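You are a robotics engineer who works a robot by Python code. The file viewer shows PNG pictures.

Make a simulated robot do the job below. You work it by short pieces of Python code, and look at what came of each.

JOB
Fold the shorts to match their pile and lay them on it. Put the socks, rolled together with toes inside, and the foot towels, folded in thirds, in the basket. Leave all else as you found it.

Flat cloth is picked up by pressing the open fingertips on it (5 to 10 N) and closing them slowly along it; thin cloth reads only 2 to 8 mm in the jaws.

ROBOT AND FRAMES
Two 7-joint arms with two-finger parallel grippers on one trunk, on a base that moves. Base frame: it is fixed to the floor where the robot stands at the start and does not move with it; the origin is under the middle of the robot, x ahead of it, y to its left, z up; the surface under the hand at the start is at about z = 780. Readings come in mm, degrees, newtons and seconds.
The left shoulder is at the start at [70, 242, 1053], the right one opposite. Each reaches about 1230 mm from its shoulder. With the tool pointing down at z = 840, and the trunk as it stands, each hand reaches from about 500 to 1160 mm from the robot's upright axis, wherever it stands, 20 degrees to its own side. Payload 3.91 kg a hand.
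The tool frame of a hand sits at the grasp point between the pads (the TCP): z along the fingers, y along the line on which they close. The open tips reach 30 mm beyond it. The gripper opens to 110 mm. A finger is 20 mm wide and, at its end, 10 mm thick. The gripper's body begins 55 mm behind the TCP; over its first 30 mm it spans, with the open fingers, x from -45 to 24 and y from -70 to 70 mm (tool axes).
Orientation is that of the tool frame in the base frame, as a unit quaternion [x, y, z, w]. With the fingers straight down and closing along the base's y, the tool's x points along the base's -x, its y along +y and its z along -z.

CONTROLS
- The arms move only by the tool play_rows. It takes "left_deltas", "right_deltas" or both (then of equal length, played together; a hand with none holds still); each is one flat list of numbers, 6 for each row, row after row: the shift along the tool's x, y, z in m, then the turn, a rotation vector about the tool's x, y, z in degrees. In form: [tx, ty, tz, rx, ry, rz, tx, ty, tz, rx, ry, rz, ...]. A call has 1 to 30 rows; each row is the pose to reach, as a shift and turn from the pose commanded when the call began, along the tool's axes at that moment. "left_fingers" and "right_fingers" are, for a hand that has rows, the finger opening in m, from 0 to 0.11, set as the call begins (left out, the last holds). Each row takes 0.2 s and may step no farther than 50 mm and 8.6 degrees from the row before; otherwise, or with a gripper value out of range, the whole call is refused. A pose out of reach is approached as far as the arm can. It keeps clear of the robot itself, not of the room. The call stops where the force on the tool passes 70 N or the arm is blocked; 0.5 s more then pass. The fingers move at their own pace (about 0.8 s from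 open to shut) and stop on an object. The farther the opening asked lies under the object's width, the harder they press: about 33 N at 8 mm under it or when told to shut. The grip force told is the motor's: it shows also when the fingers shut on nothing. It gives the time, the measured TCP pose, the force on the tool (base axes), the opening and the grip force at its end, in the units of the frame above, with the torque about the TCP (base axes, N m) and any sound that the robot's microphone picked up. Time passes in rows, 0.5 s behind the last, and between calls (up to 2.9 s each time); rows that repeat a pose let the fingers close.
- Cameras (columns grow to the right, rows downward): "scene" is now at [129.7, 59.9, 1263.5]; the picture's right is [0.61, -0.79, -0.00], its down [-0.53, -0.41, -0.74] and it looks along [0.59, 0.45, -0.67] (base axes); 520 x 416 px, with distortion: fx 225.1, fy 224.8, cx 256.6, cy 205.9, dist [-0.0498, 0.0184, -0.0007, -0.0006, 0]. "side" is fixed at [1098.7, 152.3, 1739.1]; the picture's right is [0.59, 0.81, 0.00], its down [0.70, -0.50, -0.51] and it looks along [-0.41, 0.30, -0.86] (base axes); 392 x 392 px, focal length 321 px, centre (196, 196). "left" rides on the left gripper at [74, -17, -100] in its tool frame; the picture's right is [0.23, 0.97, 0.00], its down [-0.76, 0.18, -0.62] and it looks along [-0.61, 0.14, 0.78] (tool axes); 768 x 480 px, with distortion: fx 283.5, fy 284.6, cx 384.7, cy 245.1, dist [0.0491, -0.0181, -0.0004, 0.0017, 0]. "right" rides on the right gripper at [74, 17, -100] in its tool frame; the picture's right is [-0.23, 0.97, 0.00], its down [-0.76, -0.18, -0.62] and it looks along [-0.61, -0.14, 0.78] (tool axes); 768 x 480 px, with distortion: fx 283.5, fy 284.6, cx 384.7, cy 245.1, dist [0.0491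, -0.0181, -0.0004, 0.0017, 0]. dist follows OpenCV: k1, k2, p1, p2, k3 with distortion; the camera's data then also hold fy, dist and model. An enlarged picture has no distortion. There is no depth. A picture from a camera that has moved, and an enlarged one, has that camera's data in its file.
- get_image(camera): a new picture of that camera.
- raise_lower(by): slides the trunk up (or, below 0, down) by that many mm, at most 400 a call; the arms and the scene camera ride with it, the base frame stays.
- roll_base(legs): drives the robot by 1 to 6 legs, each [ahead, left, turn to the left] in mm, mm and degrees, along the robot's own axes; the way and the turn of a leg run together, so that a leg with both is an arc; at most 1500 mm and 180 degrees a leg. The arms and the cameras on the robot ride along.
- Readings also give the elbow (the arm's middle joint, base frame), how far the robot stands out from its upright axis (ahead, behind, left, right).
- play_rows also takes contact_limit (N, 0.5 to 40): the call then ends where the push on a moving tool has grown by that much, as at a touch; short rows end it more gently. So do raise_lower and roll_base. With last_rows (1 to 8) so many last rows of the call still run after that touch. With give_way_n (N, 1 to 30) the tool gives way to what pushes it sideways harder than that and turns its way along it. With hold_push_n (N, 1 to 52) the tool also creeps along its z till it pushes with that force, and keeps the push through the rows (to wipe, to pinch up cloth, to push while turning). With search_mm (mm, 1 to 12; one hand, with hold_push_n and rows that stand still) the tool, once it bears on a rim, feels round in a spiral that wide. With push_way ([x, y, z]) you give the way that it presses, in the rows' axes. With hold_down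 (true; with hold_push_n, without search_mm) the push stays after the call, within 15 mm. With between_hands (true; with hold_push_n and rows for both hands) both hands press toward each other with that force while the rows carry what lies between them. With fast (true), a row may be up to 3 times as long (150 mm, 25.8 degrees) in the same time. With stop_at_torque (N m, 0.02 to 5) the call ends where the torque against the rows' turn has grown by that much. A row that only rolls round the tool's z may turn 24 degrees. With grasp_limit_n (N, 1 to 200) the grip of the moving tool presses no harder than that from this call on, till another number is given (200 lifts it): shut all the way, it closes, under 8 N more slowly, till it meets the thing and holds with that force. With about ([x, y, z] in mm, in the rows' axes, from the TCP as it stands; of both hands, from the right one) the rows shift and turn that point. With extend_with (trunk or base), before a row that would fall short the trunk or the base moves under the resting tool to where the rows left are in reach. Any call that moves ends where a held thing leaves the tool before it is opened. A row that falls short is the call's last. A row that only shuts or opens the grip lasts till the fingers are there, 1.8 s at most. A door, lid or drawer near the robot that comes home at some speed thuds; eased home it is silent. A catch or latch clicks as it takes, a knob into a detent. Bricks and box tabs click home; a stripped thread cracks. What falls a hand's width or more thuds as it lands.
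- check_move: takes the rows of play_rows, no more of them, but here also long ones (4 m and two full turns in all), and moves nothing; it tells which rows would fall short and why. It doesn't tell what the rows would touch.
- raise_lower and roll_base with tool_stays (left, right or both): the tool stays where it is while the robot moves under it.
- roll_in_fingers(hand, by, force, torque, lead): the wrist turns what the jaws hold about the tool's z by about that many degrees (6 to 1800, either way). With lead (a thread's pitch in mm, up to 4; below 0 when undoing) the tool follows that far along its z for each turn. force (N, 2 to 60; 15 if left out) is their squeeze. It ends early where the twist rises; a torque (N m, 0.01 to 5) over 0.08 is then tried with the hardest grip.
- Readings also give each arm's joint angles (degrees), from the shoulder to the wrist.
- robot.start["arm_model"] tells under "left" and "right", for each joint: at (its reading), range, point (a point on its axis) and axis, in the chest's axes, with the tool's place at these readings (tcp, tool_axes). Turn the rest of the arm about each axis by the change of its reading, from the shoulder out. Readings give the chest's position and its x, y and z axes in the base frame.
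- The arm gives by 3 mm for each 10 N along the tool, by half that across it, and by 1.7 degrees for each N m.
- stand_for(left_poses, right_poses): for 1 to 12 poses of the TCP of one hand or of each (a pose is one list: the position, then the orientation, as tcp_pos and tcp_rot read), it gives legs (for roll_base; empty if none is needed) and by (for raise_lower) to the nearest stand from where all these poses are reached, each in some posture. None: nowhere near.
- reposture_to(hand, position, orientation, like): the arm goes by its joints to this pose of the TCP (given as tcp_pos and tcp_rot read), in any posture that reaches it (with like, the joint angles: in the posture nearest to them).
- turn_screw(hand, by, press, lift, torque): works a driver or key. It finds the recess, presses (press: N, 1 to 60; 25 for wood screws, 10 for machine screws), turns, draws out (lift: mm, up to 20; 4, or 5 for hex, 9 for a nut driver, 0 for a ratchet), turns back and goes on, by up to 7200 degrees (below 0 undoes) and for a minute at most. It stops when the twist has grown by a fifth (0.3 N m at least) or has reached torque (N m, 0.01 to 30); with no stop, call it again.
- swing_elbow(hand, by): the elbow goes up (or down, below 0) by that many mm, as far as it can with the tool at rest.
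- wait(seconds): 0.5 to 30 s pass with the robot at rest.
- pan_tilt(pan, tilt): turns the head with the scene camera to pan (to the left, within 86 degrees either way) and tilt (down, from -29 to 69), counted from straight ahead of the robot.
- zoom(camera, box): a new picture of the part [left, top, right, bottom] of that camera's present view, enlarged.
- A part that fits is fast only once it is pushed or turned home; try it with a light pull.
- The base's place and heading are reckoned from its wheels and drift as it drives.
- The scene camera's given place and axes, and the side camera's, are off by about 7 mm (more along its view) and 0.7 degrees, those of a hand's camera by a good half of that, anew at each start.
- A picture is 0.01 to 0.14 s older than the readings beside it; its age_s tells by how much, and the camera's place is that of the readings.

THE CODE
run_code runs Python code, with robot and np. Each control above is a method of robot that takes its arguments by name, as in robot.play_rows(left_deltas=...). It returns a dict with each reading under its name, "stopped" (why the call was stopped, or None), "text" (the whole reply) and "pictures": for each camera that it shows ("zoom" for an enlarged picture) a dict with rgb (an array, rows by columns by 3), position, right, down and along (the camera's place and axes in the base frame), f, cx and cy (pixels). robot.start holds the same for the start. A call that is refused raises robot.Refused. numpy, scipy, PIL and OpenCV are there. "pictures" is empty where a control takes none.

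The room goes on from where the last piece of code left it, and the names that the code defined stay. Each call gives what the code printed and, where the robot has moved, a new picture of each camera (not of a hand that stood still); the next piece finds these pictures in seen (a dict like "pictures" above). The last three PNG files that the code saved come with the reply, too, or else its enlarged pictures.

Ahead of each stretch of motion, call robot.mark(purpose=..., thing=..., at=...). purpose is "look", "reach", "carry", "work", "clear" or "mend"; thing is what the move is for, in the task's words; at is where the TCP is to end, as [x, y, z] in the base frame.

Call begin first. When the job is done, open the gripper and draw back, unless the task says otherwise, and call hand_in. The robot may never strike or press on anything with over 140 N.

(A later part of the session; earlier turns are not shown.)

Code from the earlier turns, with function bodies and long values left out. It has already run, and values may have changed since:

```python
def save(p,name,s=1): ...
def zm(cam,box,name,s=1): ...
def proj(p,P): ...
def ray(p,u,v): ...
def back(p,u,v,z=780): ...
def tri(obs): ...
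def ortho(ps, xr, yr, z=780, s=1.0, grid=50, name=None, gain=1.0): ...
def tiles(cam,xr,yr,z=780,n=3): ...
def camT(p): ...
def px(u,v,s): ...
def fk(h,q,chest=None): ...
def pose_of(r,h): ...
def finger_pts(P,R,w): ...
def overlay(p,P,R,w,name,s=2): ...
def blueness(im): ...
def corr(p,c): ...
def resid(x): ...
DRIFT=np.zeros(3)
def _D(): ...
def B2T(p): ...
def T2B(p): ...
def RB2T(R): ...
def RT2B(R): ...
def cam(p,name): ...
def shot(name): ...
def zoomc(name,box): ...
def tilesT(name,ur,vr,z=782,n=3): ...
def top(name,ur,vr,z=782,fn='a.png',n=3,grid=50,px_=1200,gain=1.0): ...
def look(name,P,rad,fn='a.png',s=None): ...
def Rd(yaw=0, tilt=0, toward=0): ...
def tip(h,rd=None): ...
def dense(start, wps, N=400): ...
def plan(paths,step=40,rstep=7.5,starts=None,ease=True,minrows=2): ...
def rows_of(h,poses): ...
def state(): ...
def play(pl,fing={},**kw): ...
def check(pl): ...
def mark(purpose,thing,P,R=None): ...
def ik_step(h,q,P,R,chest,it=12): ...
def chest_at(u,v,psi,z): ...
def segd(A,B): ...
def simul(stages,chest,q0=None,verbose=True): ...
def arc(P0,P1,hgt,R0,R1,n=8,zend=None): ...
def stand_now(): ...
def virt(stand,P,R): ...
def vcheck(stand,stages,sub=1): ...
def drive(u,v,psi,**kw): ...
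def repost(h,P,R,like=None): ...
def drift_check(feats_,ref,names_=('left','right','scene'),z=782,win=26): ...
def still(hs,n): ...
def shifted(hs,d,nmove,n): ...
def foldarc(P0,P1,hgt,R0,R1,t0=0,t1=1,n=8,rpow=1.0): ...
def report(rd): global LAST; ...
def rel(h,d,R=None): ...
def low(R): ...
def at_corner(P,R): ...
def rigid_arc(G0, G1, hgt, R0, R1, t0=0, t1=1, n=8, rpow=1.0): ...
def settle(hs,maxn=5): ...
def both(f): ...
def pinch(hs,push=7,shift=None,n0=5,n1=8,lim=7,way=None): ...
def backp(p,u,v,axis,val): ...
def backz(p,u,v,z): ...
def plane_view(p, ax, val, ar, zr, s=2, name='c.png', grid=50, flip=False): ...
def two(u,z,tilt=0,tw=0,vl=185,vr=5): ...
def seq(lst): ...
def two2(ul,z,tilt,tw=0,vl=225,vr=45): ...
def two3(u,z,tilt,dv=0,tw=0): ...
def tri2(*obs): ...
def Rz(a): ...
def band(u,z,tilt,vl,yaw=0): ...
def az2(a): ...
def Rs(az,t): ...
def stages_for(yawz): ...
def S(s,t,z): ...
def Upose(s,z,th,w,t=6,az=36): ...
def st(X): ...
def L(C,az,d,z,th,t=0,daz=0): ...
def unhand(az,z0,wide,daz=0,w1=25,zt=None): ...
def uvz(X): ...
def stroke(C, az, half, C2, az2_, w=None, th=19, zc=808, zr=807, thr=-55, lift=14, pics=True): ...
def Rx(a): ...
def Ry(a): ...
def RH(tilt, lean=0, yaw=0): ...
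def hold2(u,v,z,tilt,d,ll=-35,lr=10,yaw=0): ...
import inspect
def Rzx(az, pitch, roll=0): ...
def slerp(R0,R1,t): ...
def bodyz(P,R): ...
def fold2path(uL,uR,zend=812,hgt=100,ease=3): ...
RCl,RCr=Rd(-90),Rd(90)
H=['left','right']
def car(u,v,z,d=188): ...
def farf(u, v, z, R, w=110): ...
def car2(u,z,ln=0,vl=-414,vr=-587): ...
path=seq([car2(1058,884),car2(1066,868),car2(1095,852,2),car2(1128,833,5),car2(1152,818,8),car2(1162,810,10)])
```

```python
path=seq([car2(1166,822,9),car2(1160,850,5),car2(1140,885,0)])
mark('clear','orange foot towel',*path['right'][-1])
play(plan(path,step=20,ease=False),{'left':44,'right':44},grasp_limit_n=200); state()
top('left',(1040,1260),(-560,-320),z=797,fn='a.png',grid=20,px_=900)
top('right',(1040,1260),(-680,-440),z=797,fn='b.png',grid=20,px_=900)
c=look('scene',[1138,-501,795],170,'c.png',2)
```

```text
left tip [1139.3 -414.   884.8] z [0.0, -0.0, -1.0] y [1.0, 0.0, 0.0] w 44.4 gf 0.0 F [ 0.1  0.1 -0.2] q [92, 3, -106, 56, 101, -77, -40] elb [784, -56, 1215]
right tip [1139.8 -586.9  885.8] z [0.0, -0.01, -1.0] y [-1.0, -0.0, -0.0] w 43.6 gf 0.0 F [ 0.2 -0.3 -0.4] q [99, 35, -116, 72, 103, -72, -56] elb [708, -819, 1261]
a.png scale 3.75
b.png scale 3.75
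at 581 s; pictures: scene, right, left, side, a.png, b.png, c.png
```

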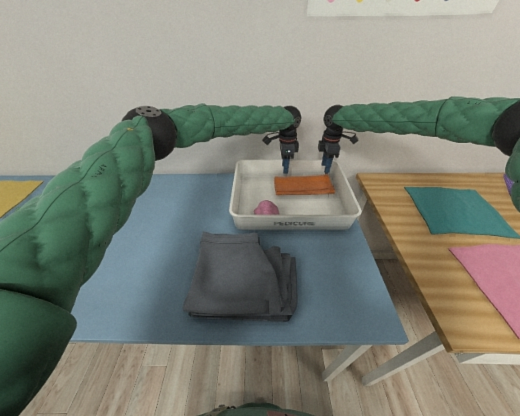

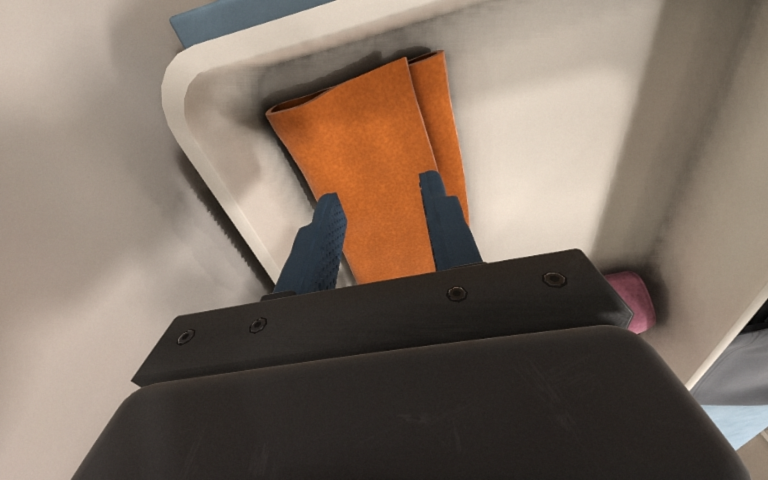

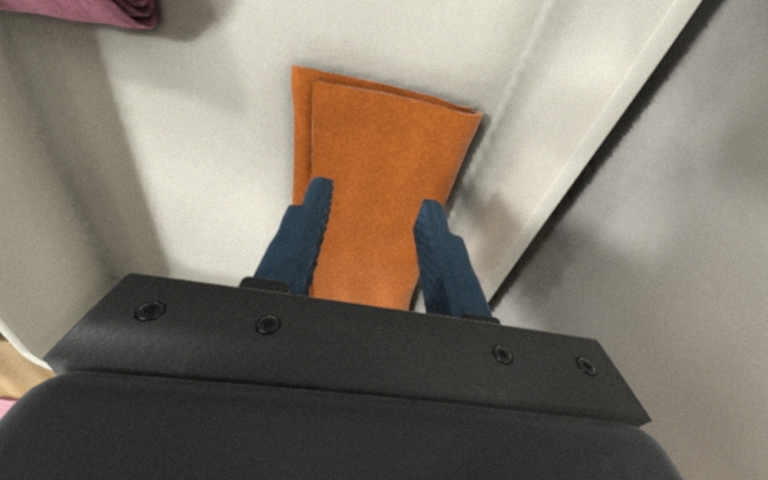

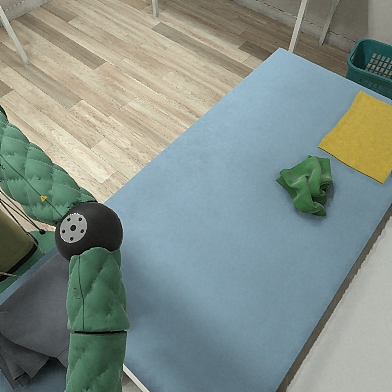

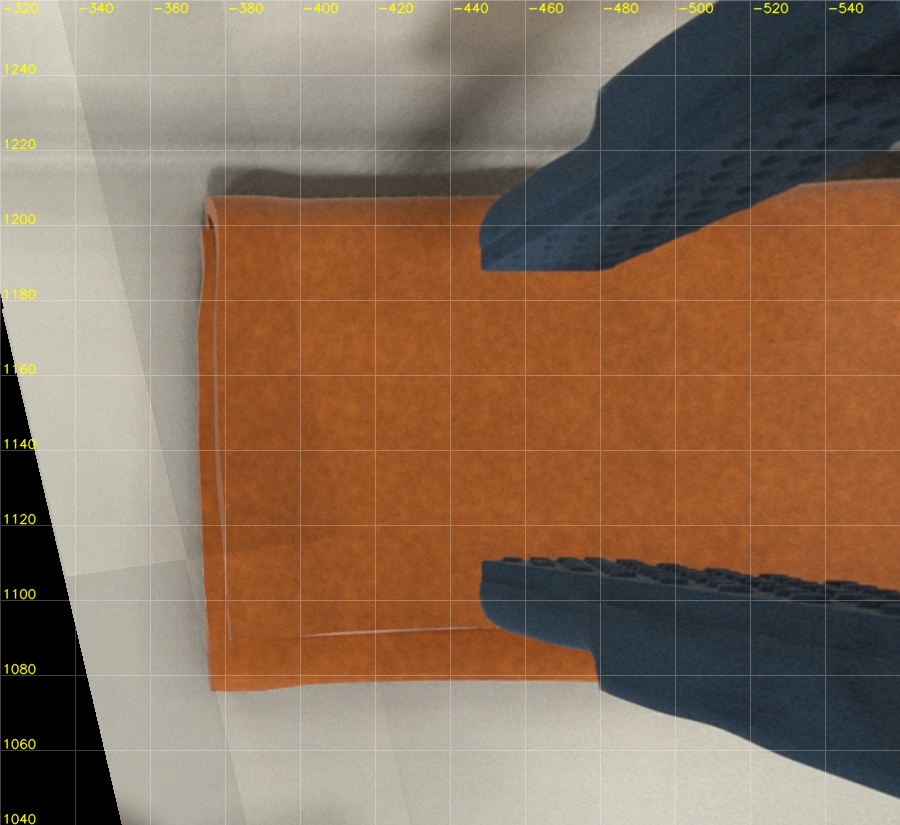

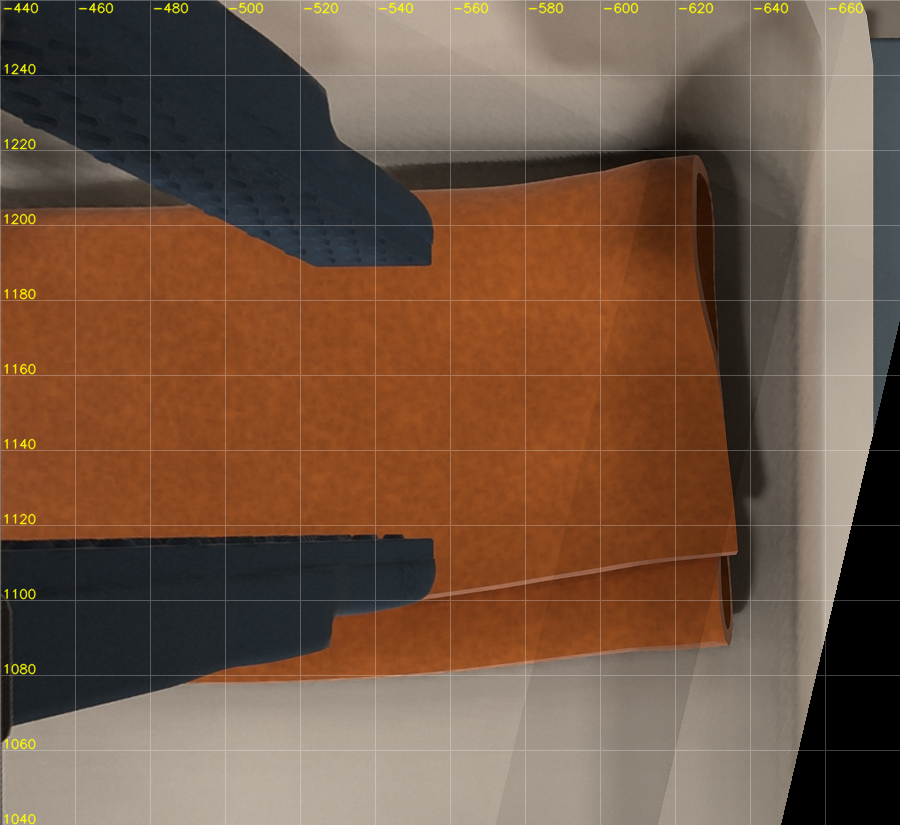

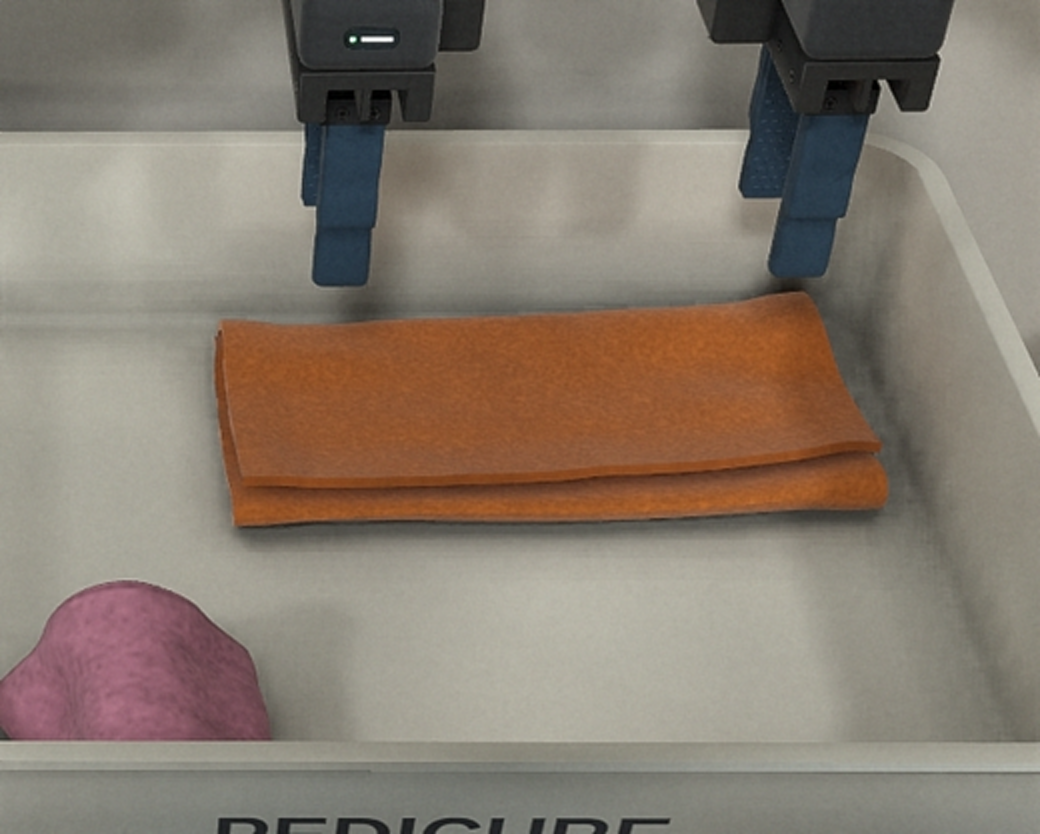

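```python
gs=look('side',[1010,612,800],160,'a.png',2.8)
top('side',(850,1170),(440,790),z=795,fn='b.png',grid=50,px_=1100)
top('side',(880,1260),(720,1220),z=784,fn='c.png',grid=50,px_=1100)
```

```text
b.png scale 3.125
c.png scale 2.2
at 581 s; pictures: a.png, b.png, c.png
```

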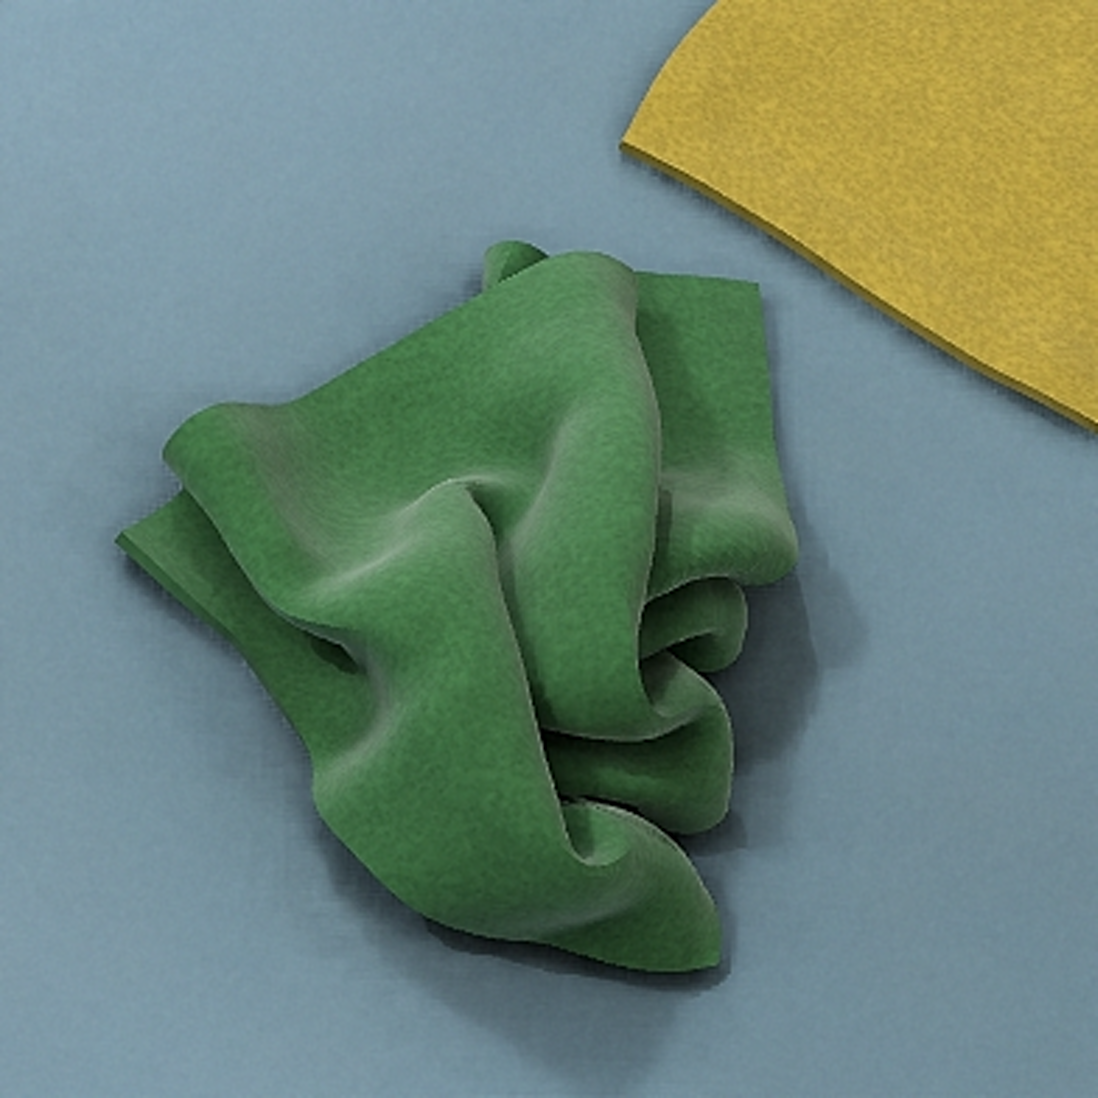

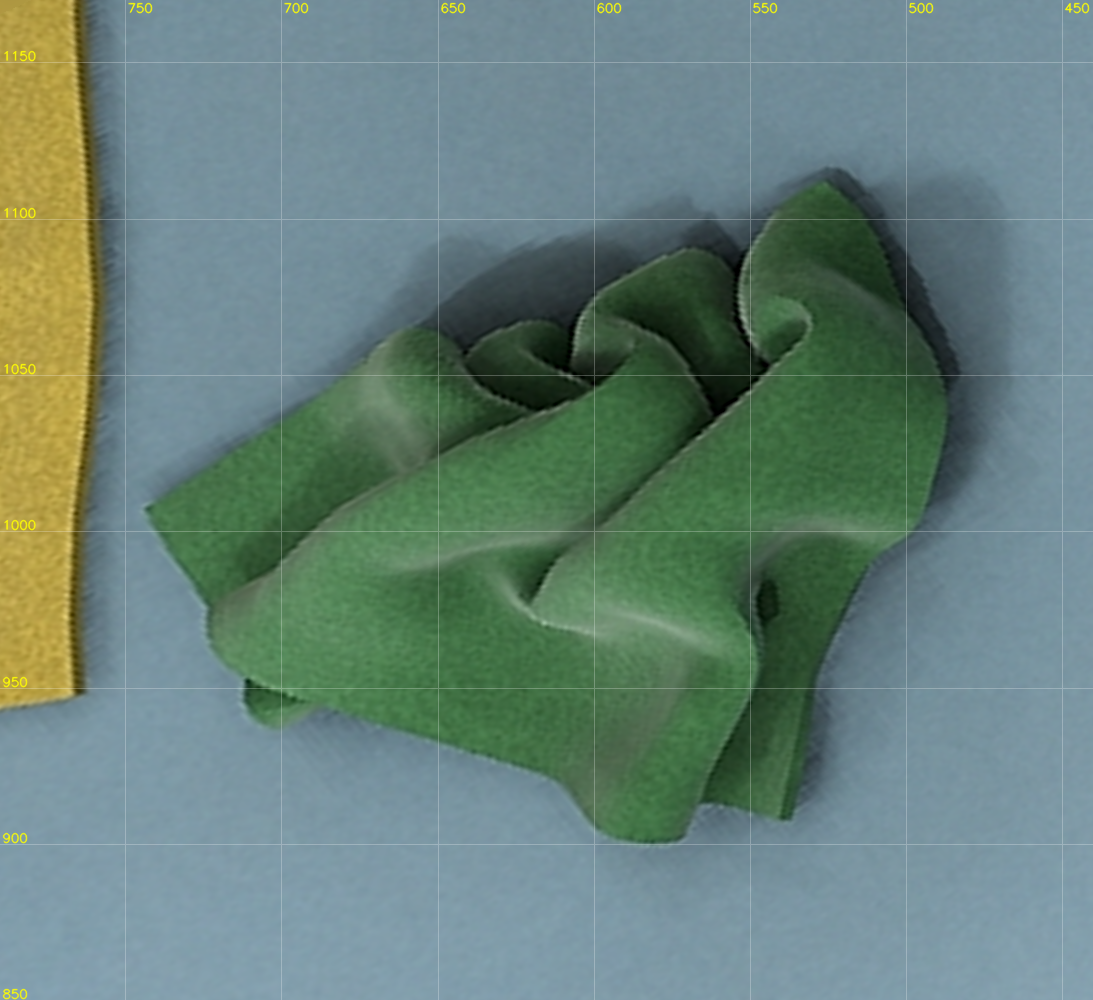

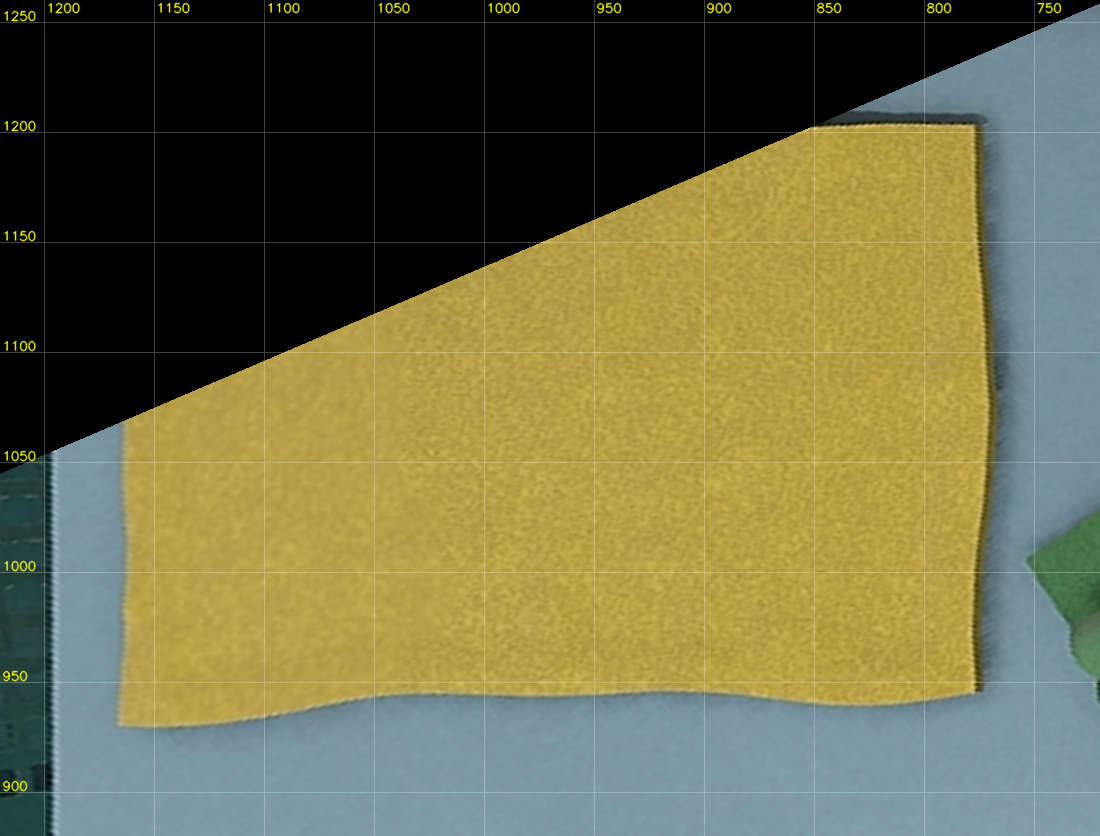

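```python
p2=shot('scene'); print(p2.keys(), p2['position'])
import copy
def moved(p,s_from,s_to):
    q=dict(p); Rr=Rz(s_to[2]-s_from[2]); q['position']=np.array([s_to[0],s_to[1],0])+Rr@(p['position']-np.array([s_from[0],s_from[1],0]))
    for k in('right','down','along'): q[k]=Rr@p[k]
    return q
p1=moved(p2,stand_now(),(114.9,59.0,-0.25))
print(tri([(p1,405.5,16.5),(p2,306,16)]))
print(robot.start['arm_model']['left']['range'],robot.start['arm_model']['right']['range'])
```

```text
dict_keys(['position', 'right', 'down', 'along', 'f', 'cx', 'cy', 'fy', 'dist', 'model', 'age_s', 'rgb']) [ 324.4 -306.2 1423.4]
(array([1239.2, -454.4, 1390.7]), [np.float64(1.9535228813397927), np.float64(1.9535228813399954)])
[[-66.0, 170.0], [-23.0, 147.0], [-147.0, 147.0], [2.0, 144.0], [-164.0, 164.0], [-115.0, 115.0], [-172.0, 172.0]] [[-66.0, 170.0], [-23.0, 147.0], [-147.0, 147.0], [2.0, 144.0], [-164.0, 164.0], [-115.0, 115.0], [-172.0, 172.0]]
at 581 s; pictures: none, as the robot has not moved
```

```python
def hh(u,v,z,tilt,d,yaw=0): return hold2(u,v,z,tilt,d,0,0,yaw)
def rel_now(us,vs,ps):
    s=stand_now(); out={}
    for h in H:
        P,R=tip(h); Rr=Rz(ps-s[2]); out[h]=(np.array([us,vs,0])+Rr@(P-[s[0],s[1],0]),Rr@R)
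    return out
def opt2(us,vs,ps,vc,tB=-35,yB=-55):
    RA=RH(-45,0,-92); RB=RH(tB,0,yB); A=np.array([935,545,790.]); B=np.array([1085,522,790.])
    st=[('hover',{'left':[(np.array([980,vs+120,930.]),RH(-15,0,-70)),(B+[0,-10,60],RB)],'right':[(np.array([850,vs-120,930.]),RH(-15,0,0)),(A+[0,-10,60],RA)]}),
        ('down',{'left':[(B,RB)],'right':[(A,RA)]}),
        ('lift',{'left':[(B+[-30,0,100],RH(-20,0,-55)),hh(820,vc,1080,0,170,-30)['left'],hh(700,vc,1200,15,175)['left']],'right':[(A+[-30,-20,100],RH(-30,0,-70)),hh(820,vc,1080,0,170,-30)['right'],hh(700,vc,1200,15,175)['right']]}),
        ('lay',seq([hh(700,vc,1160,15,175),hh(860,vc,1040,15,175),hh(1020,vc,905,15,175)])),
        ('fold1',seq([hh(950,vc,900,30,175),hh(870,vc,805,48,175)])),
        ('pin2',seq([hh(790,vc,850,45,200),hh(725,vc,790,40,200)])),
        ('fold2',seq([hh(820,vc,890,-10,175),hh(935,vc,805,-55,175)])),
        ]
    print('stand',us,vs,ps); simul(st,chest_at(us,vs,ps,1203))
opt2(150,500,0,500); opt2(160,430,0,470)
```

```text
stand 150 500 0
hover rows 26 err {'left': 0, 'right': 0} gap 160 elbz 1180 {'left': [89, -4, -123, 37, 106, -104, -18], 'right': [93, 33, -116, 97, 128, -29, 127]}
down rows 3 err {'left': 0, 'right': 0} gap 161 elbz 1136 {'left': [84, -5, -122, 33, 103, -102, -19], 'right': [88, 31, -116, 94, 127, -26, 125]}
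lift rows 18 err {'left': 0, 'right': 0} gap 144 elbz 1157 {'left': [132, 42, -108, 132, 106, -77, 85], 'right': [139, 39, -115, 131, 109, -72, 83]}
lay rows 13 err {'left': 0, 'right': 0} gap 175 elbz 1284 {'left': [101, 30, -115, 94, 84, -63, 67], 'right': [106, 27, -123, 94, 89, -58, 67]}
fold1 rows 7 err {'left': 0, 'right': 0} gap 175 elbz 1169 {'left': [87, 37, -119, 122, 20, -74, 109], 'right': [93, 34, -125, 122, 22, -72, 114]}
pin2 rows 6 err {'left': 0, 'right': 0} gap 181 elbz 1141 {'left': [83, 40, -120, 136, 22, -83, 112], 'right': [89, 37, -126, 136, 23, -81, 117]}
fold2 rows 14 err {'left': 0, 'right': 0} gap 175 elbz 1149 {'left': [85, 15, -118, 57, 137, -107, 37], 'right': [87, 14, -122, 57, 140, -106, 36]}
stand 160 430 0
hover rows 26 err {'left': 0, 'right': 0} gap 160 elbz 1204 {'left': [92, 4, -122, 48, 105, -102, -15], 'right': [94, 26, -119, 96, 127, -24, 133]}
down rows 3 err {'left': 0, 'right': 0} gap 161 elbz 1161 {'left': [87, 4, -122, 45, 102, -100, -16], 'right': [90, 24, -119, 93, 126, -22, 131]}
lift rows 17 err {'left': 0, 'right': 0} gap 143 elbz 1178 {'left': [132, 47, -107, 134, 106, -80, 83], 'right': [139, 34, -114, 131, 110, -70, 87]}
lay rows 13 err {'left': 0, 'right': 0} gap 175 elbz 1275 {'left': [100, 34, -114, 97, 82, -64, 65], 'right': [106, 24, -123, 94, 89, -58, 70]}
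fold1 rows 7 err {'left': 0, 'right': 0} gap 175 elbz 1158 {'left': [85, 42, -117, 124, 18, -73, 106], 'right': [93, 28, -126, 122, 24, -75, 117]}
pin2 rows 6 err {'left': 0, 'right': 0} gap 181 elbz 1130 {'left': [81, 46, -119, 138, 19, -82, 108], 'right': [90, 30, -126, 135, 26, -84, 121]}
fold2 rows 14 err {'left': 0, 'right': 0} gap 175 elbz 1154 {'left': [86, 19, -119, 61, 136, -107, 36], 'right': [86, 12, -120, 58, 140, -105, 39]}
at 581 s; pictures: none, as the robot has not moved
```

```python
S1=(160,430,0)
def fromstand(S,pose):   # pose wanted at stand S -> same pose relative to the robot now
    s=stand_now(); Rr=Rz(s[2]-S[2]); P,R=pose; return (np.array([s[0],s[1],0])+Rr@(np.asarray(P,float)-[S[0],S[1],0]),Rr@R)
RA=RH(-45,0,-92); RB=RH(-35,0,-55)
Lh=fromstand(S1,([1040,535,925],RH(-30,0,-55))); Rh=fromstand(S1,([860,450,915],RH(-35,0,-85)))
Pl,Pr=tip('left')[0],tip('right')[0]
path={'left':[(Pl+[-25,25,50],RCl),((Pl+Lh[0])/2+[0,20,50],slerp(RCl,Lh[1],0.6)),Lh],'right':[(Pr+[-40,5,50],Rd(65)),((Pr+Rh[0])/2+[-60,-30,55],RH(-15,0,-5)),Rh]}
simul([('pre',path)],chest_at(*stand_now())); pl=plan(path,step=40,rstep=8.4); print(len(pl['left'])); check(pl)
```

```text
pre rows 25 err {'left': 0, 'right': 0} gap 173 elbz 1225 {'left': [99, 14, -119, 67, 106, -99, -7], 'right': [105, 34, -122, 109, 120, -34, 138]}
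23
check: every row is in reach
at 581 s; pictures: scene, side
```

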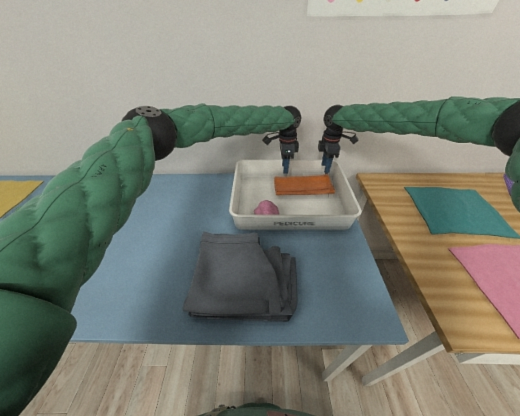

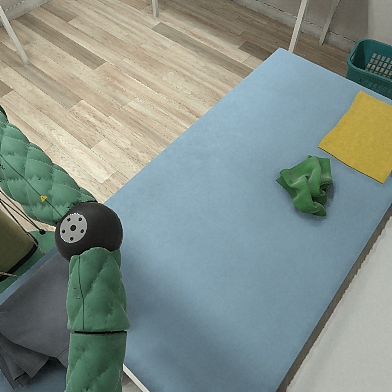

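```python
mark('reach','green foot towel',np.array([935,545,790.]),RA)
play(pl,{'left':38,'right':38})
drive(*S1); state()
gsc=look('scene',[1010,612,800],160,'a.png',2.2)
top('scene',(850,1260),(440,900),z=785,fn='b.png',grid=50,px_=1100)
```

```text
stand [ 150.8  453.9    0.8 1203.5]
left tip [1025.8  569.3  925.7] z [-0.29, 0.41, -0.87] y [0.81, 0.58, 0.0] w 38.4 gf 0.1 F [-0.5  0.8  0.9] q [100, 15, -118, 71, 105, -100, -5] elb [739, 815, 1282]
right tip [847.6 483.9 915.5] z [-0.06, 0.58, -0.82] y [1.0, 0.1, 0.0] w 37.6 gf 0.0 F [-0.2 -0.5 -0.2] q [111, 32, -128, 111, 127, -29, 135] elb [677, -40, 1355]
b.png scale 2.391
at 591 s; pictures: scene, right, left, side, a.png, b.png
```

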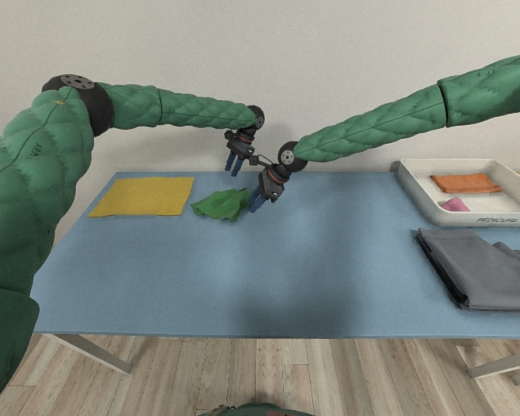

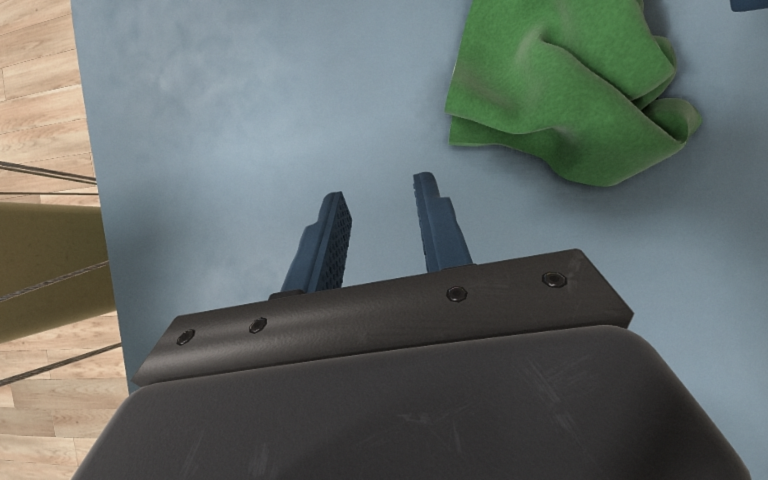

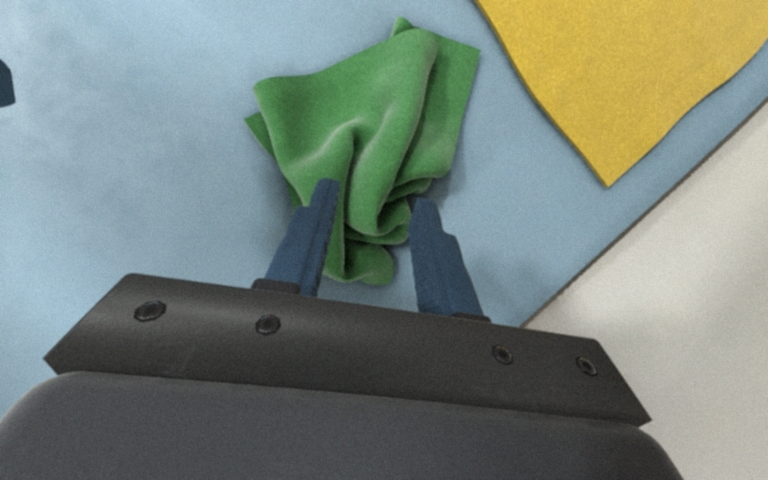

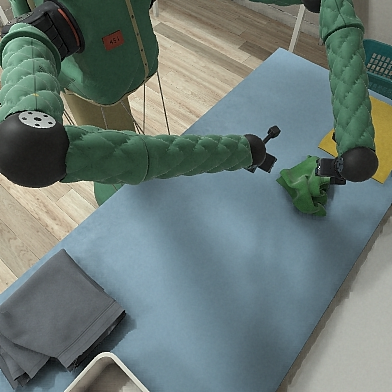

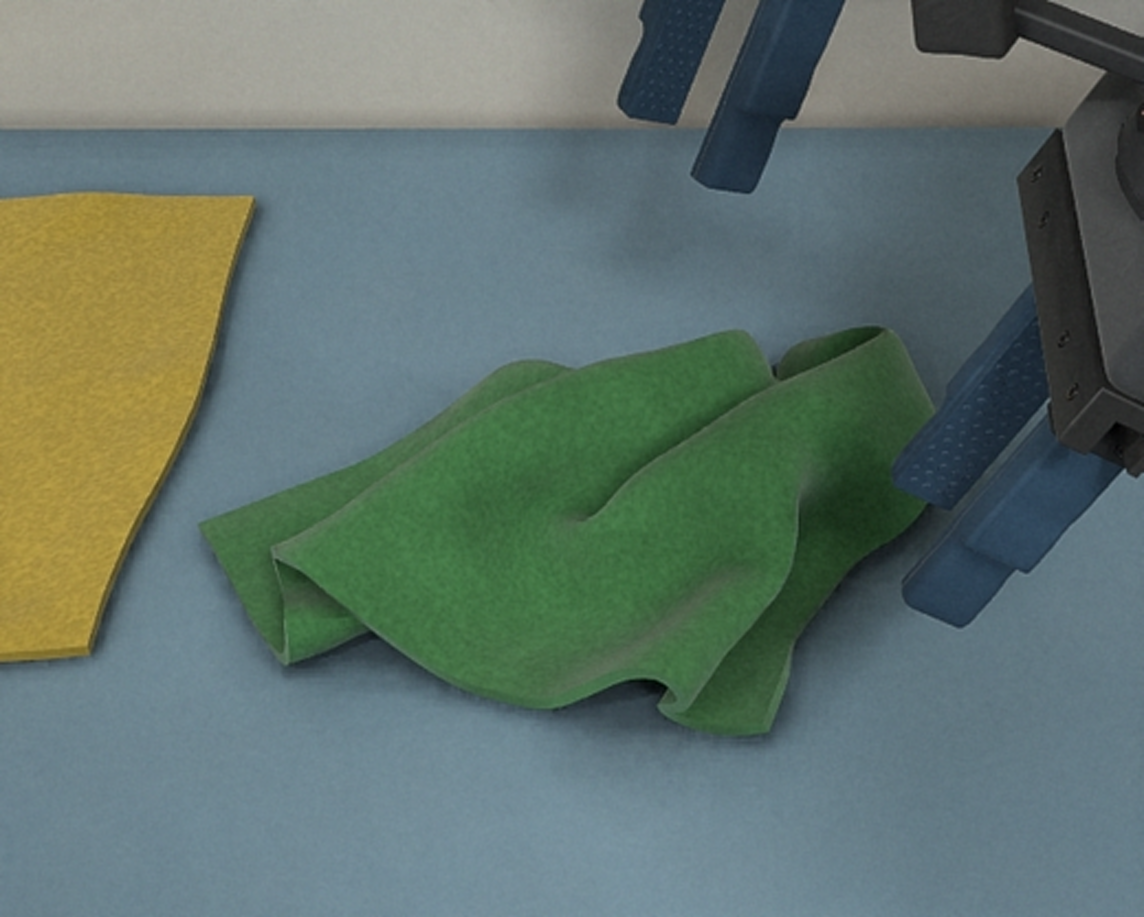

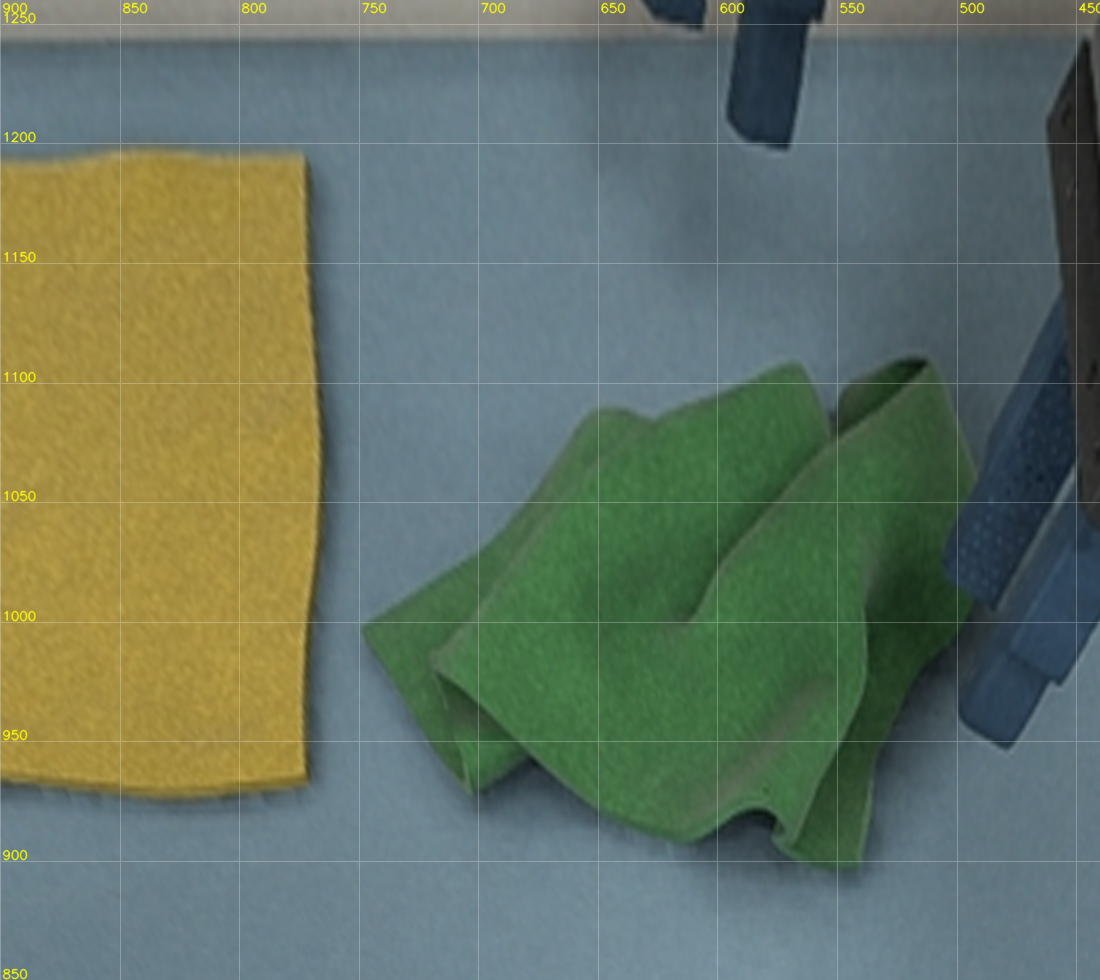

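```python
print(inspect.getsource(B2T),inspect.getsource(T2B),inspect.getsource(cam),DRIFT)
pl_=shot('left'); pr=shot('right')
print('yellow far (left cam)',backp(pl_,609,186,2,785),'green C',backp(pl_,480,50,2,785),'A',backp(pl_,245,119,2,788),'A right cam',backp(pr,449,145,2,788))
ga=look('left',[1000,610,800],150,'a.png',1.9); gb=look('right',[1030,560,800],100,'b.png',1.7); gc=look('left',[1080,560,800],70,'c.png',1.7)
```

```text
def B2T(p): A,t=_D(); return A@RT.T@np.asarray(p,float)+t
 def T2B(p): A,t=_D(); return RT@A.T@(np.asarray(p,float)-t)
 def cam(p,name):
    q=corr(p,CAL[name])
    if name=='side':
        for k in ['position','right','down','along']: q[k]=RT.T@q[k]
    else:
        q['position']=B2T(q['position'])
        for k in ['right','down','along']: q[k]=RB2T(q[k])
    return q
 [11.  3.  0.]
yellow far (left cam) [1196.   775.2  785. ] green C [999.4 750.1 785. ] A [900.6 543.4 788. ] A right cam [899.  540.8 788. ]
at 591 s; pictures: a.png, b.png, c.png
```

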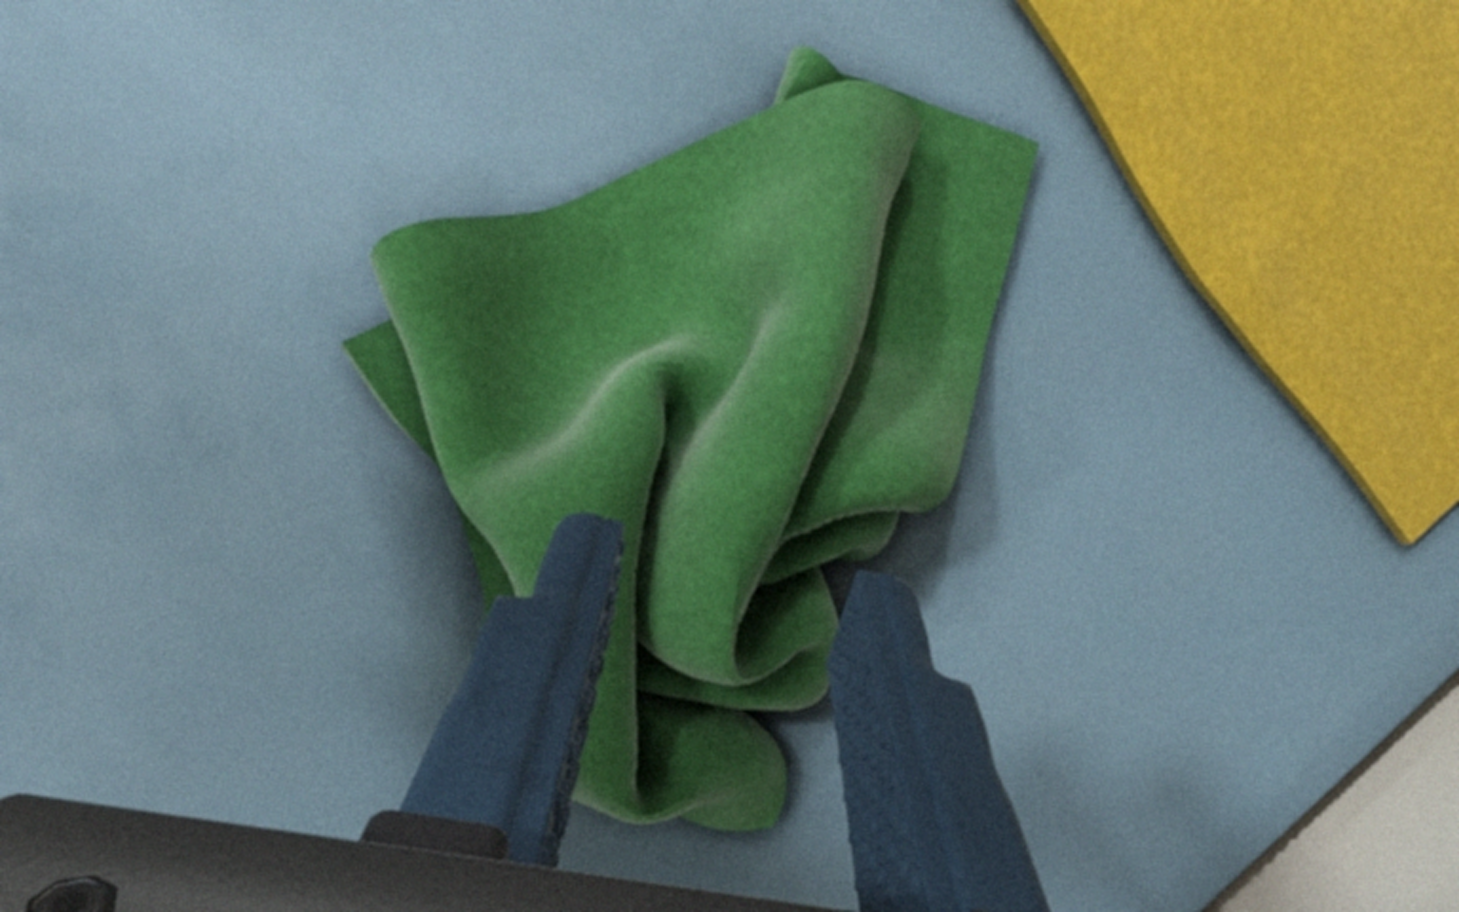

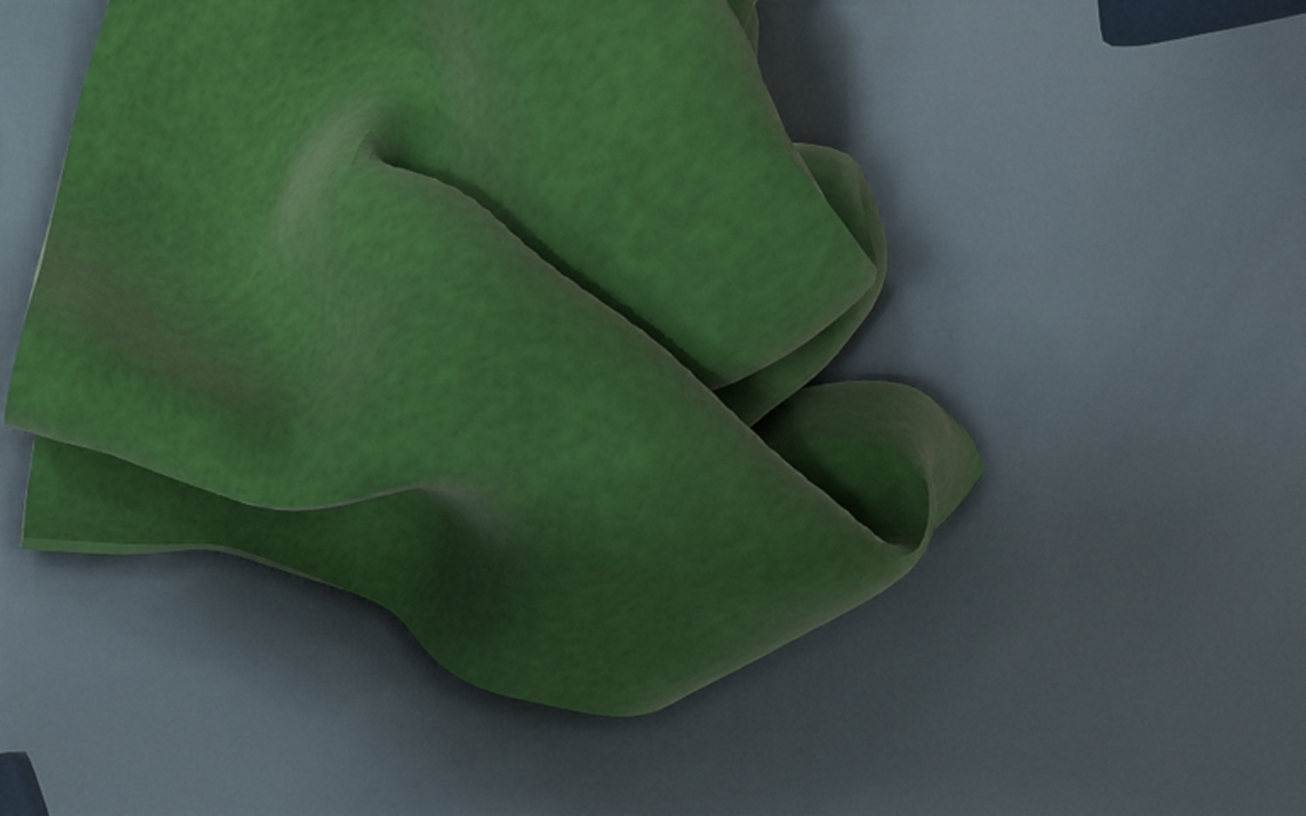

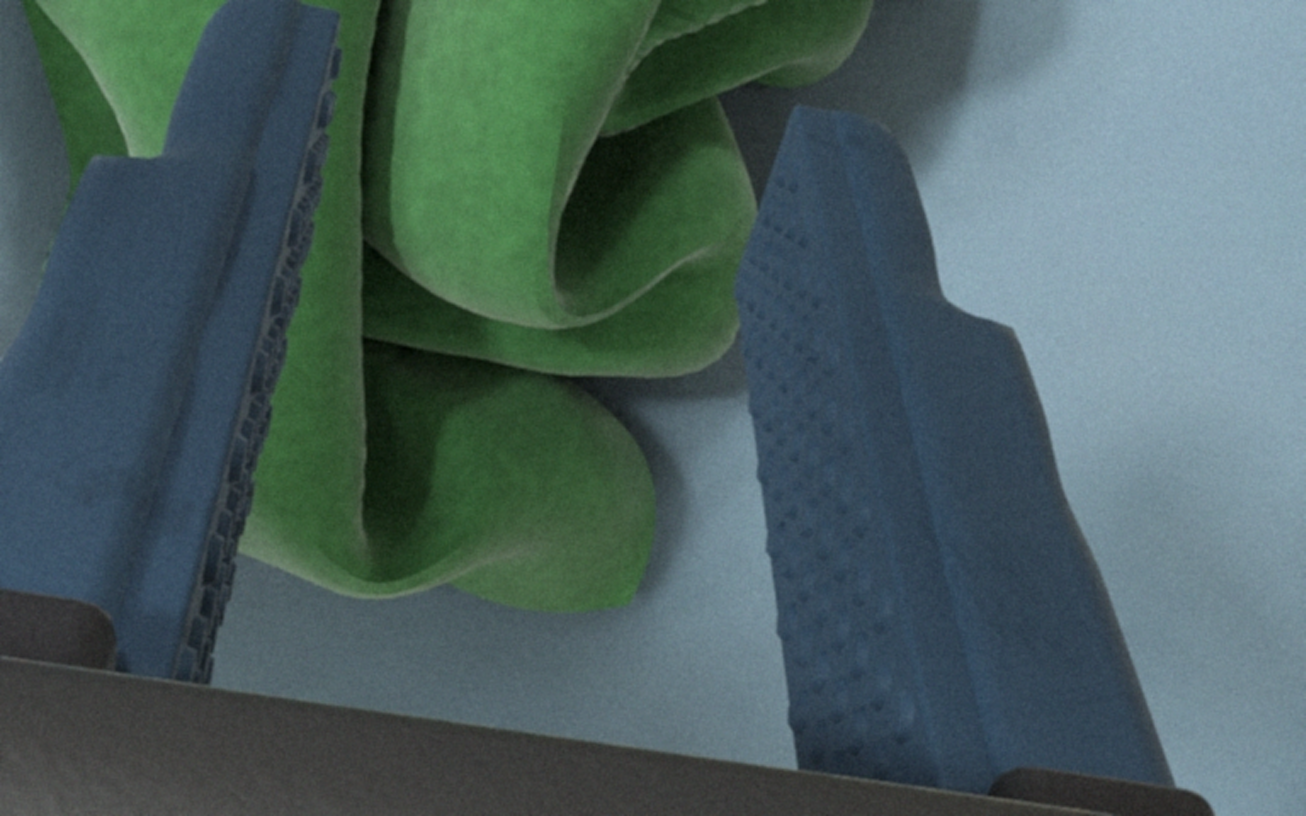

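```python
DRIFT[0]+=7.5; DRIFT[1]+=0.5
gsc=look('scene',[975,640,800],140,'a.png',2.2); ga=look('left',[975,640,800],140,'b.png',1.9); gb=look('right',[975,640,800],140,'c.png',1.7)
print(stand_now())
```

```text
(np.float64(158.27797566075205), np.float64(454.3985667754802), np.float64(0.75), 1203.5)
at 591 s; pictures: a.png, b.png, c.png
```

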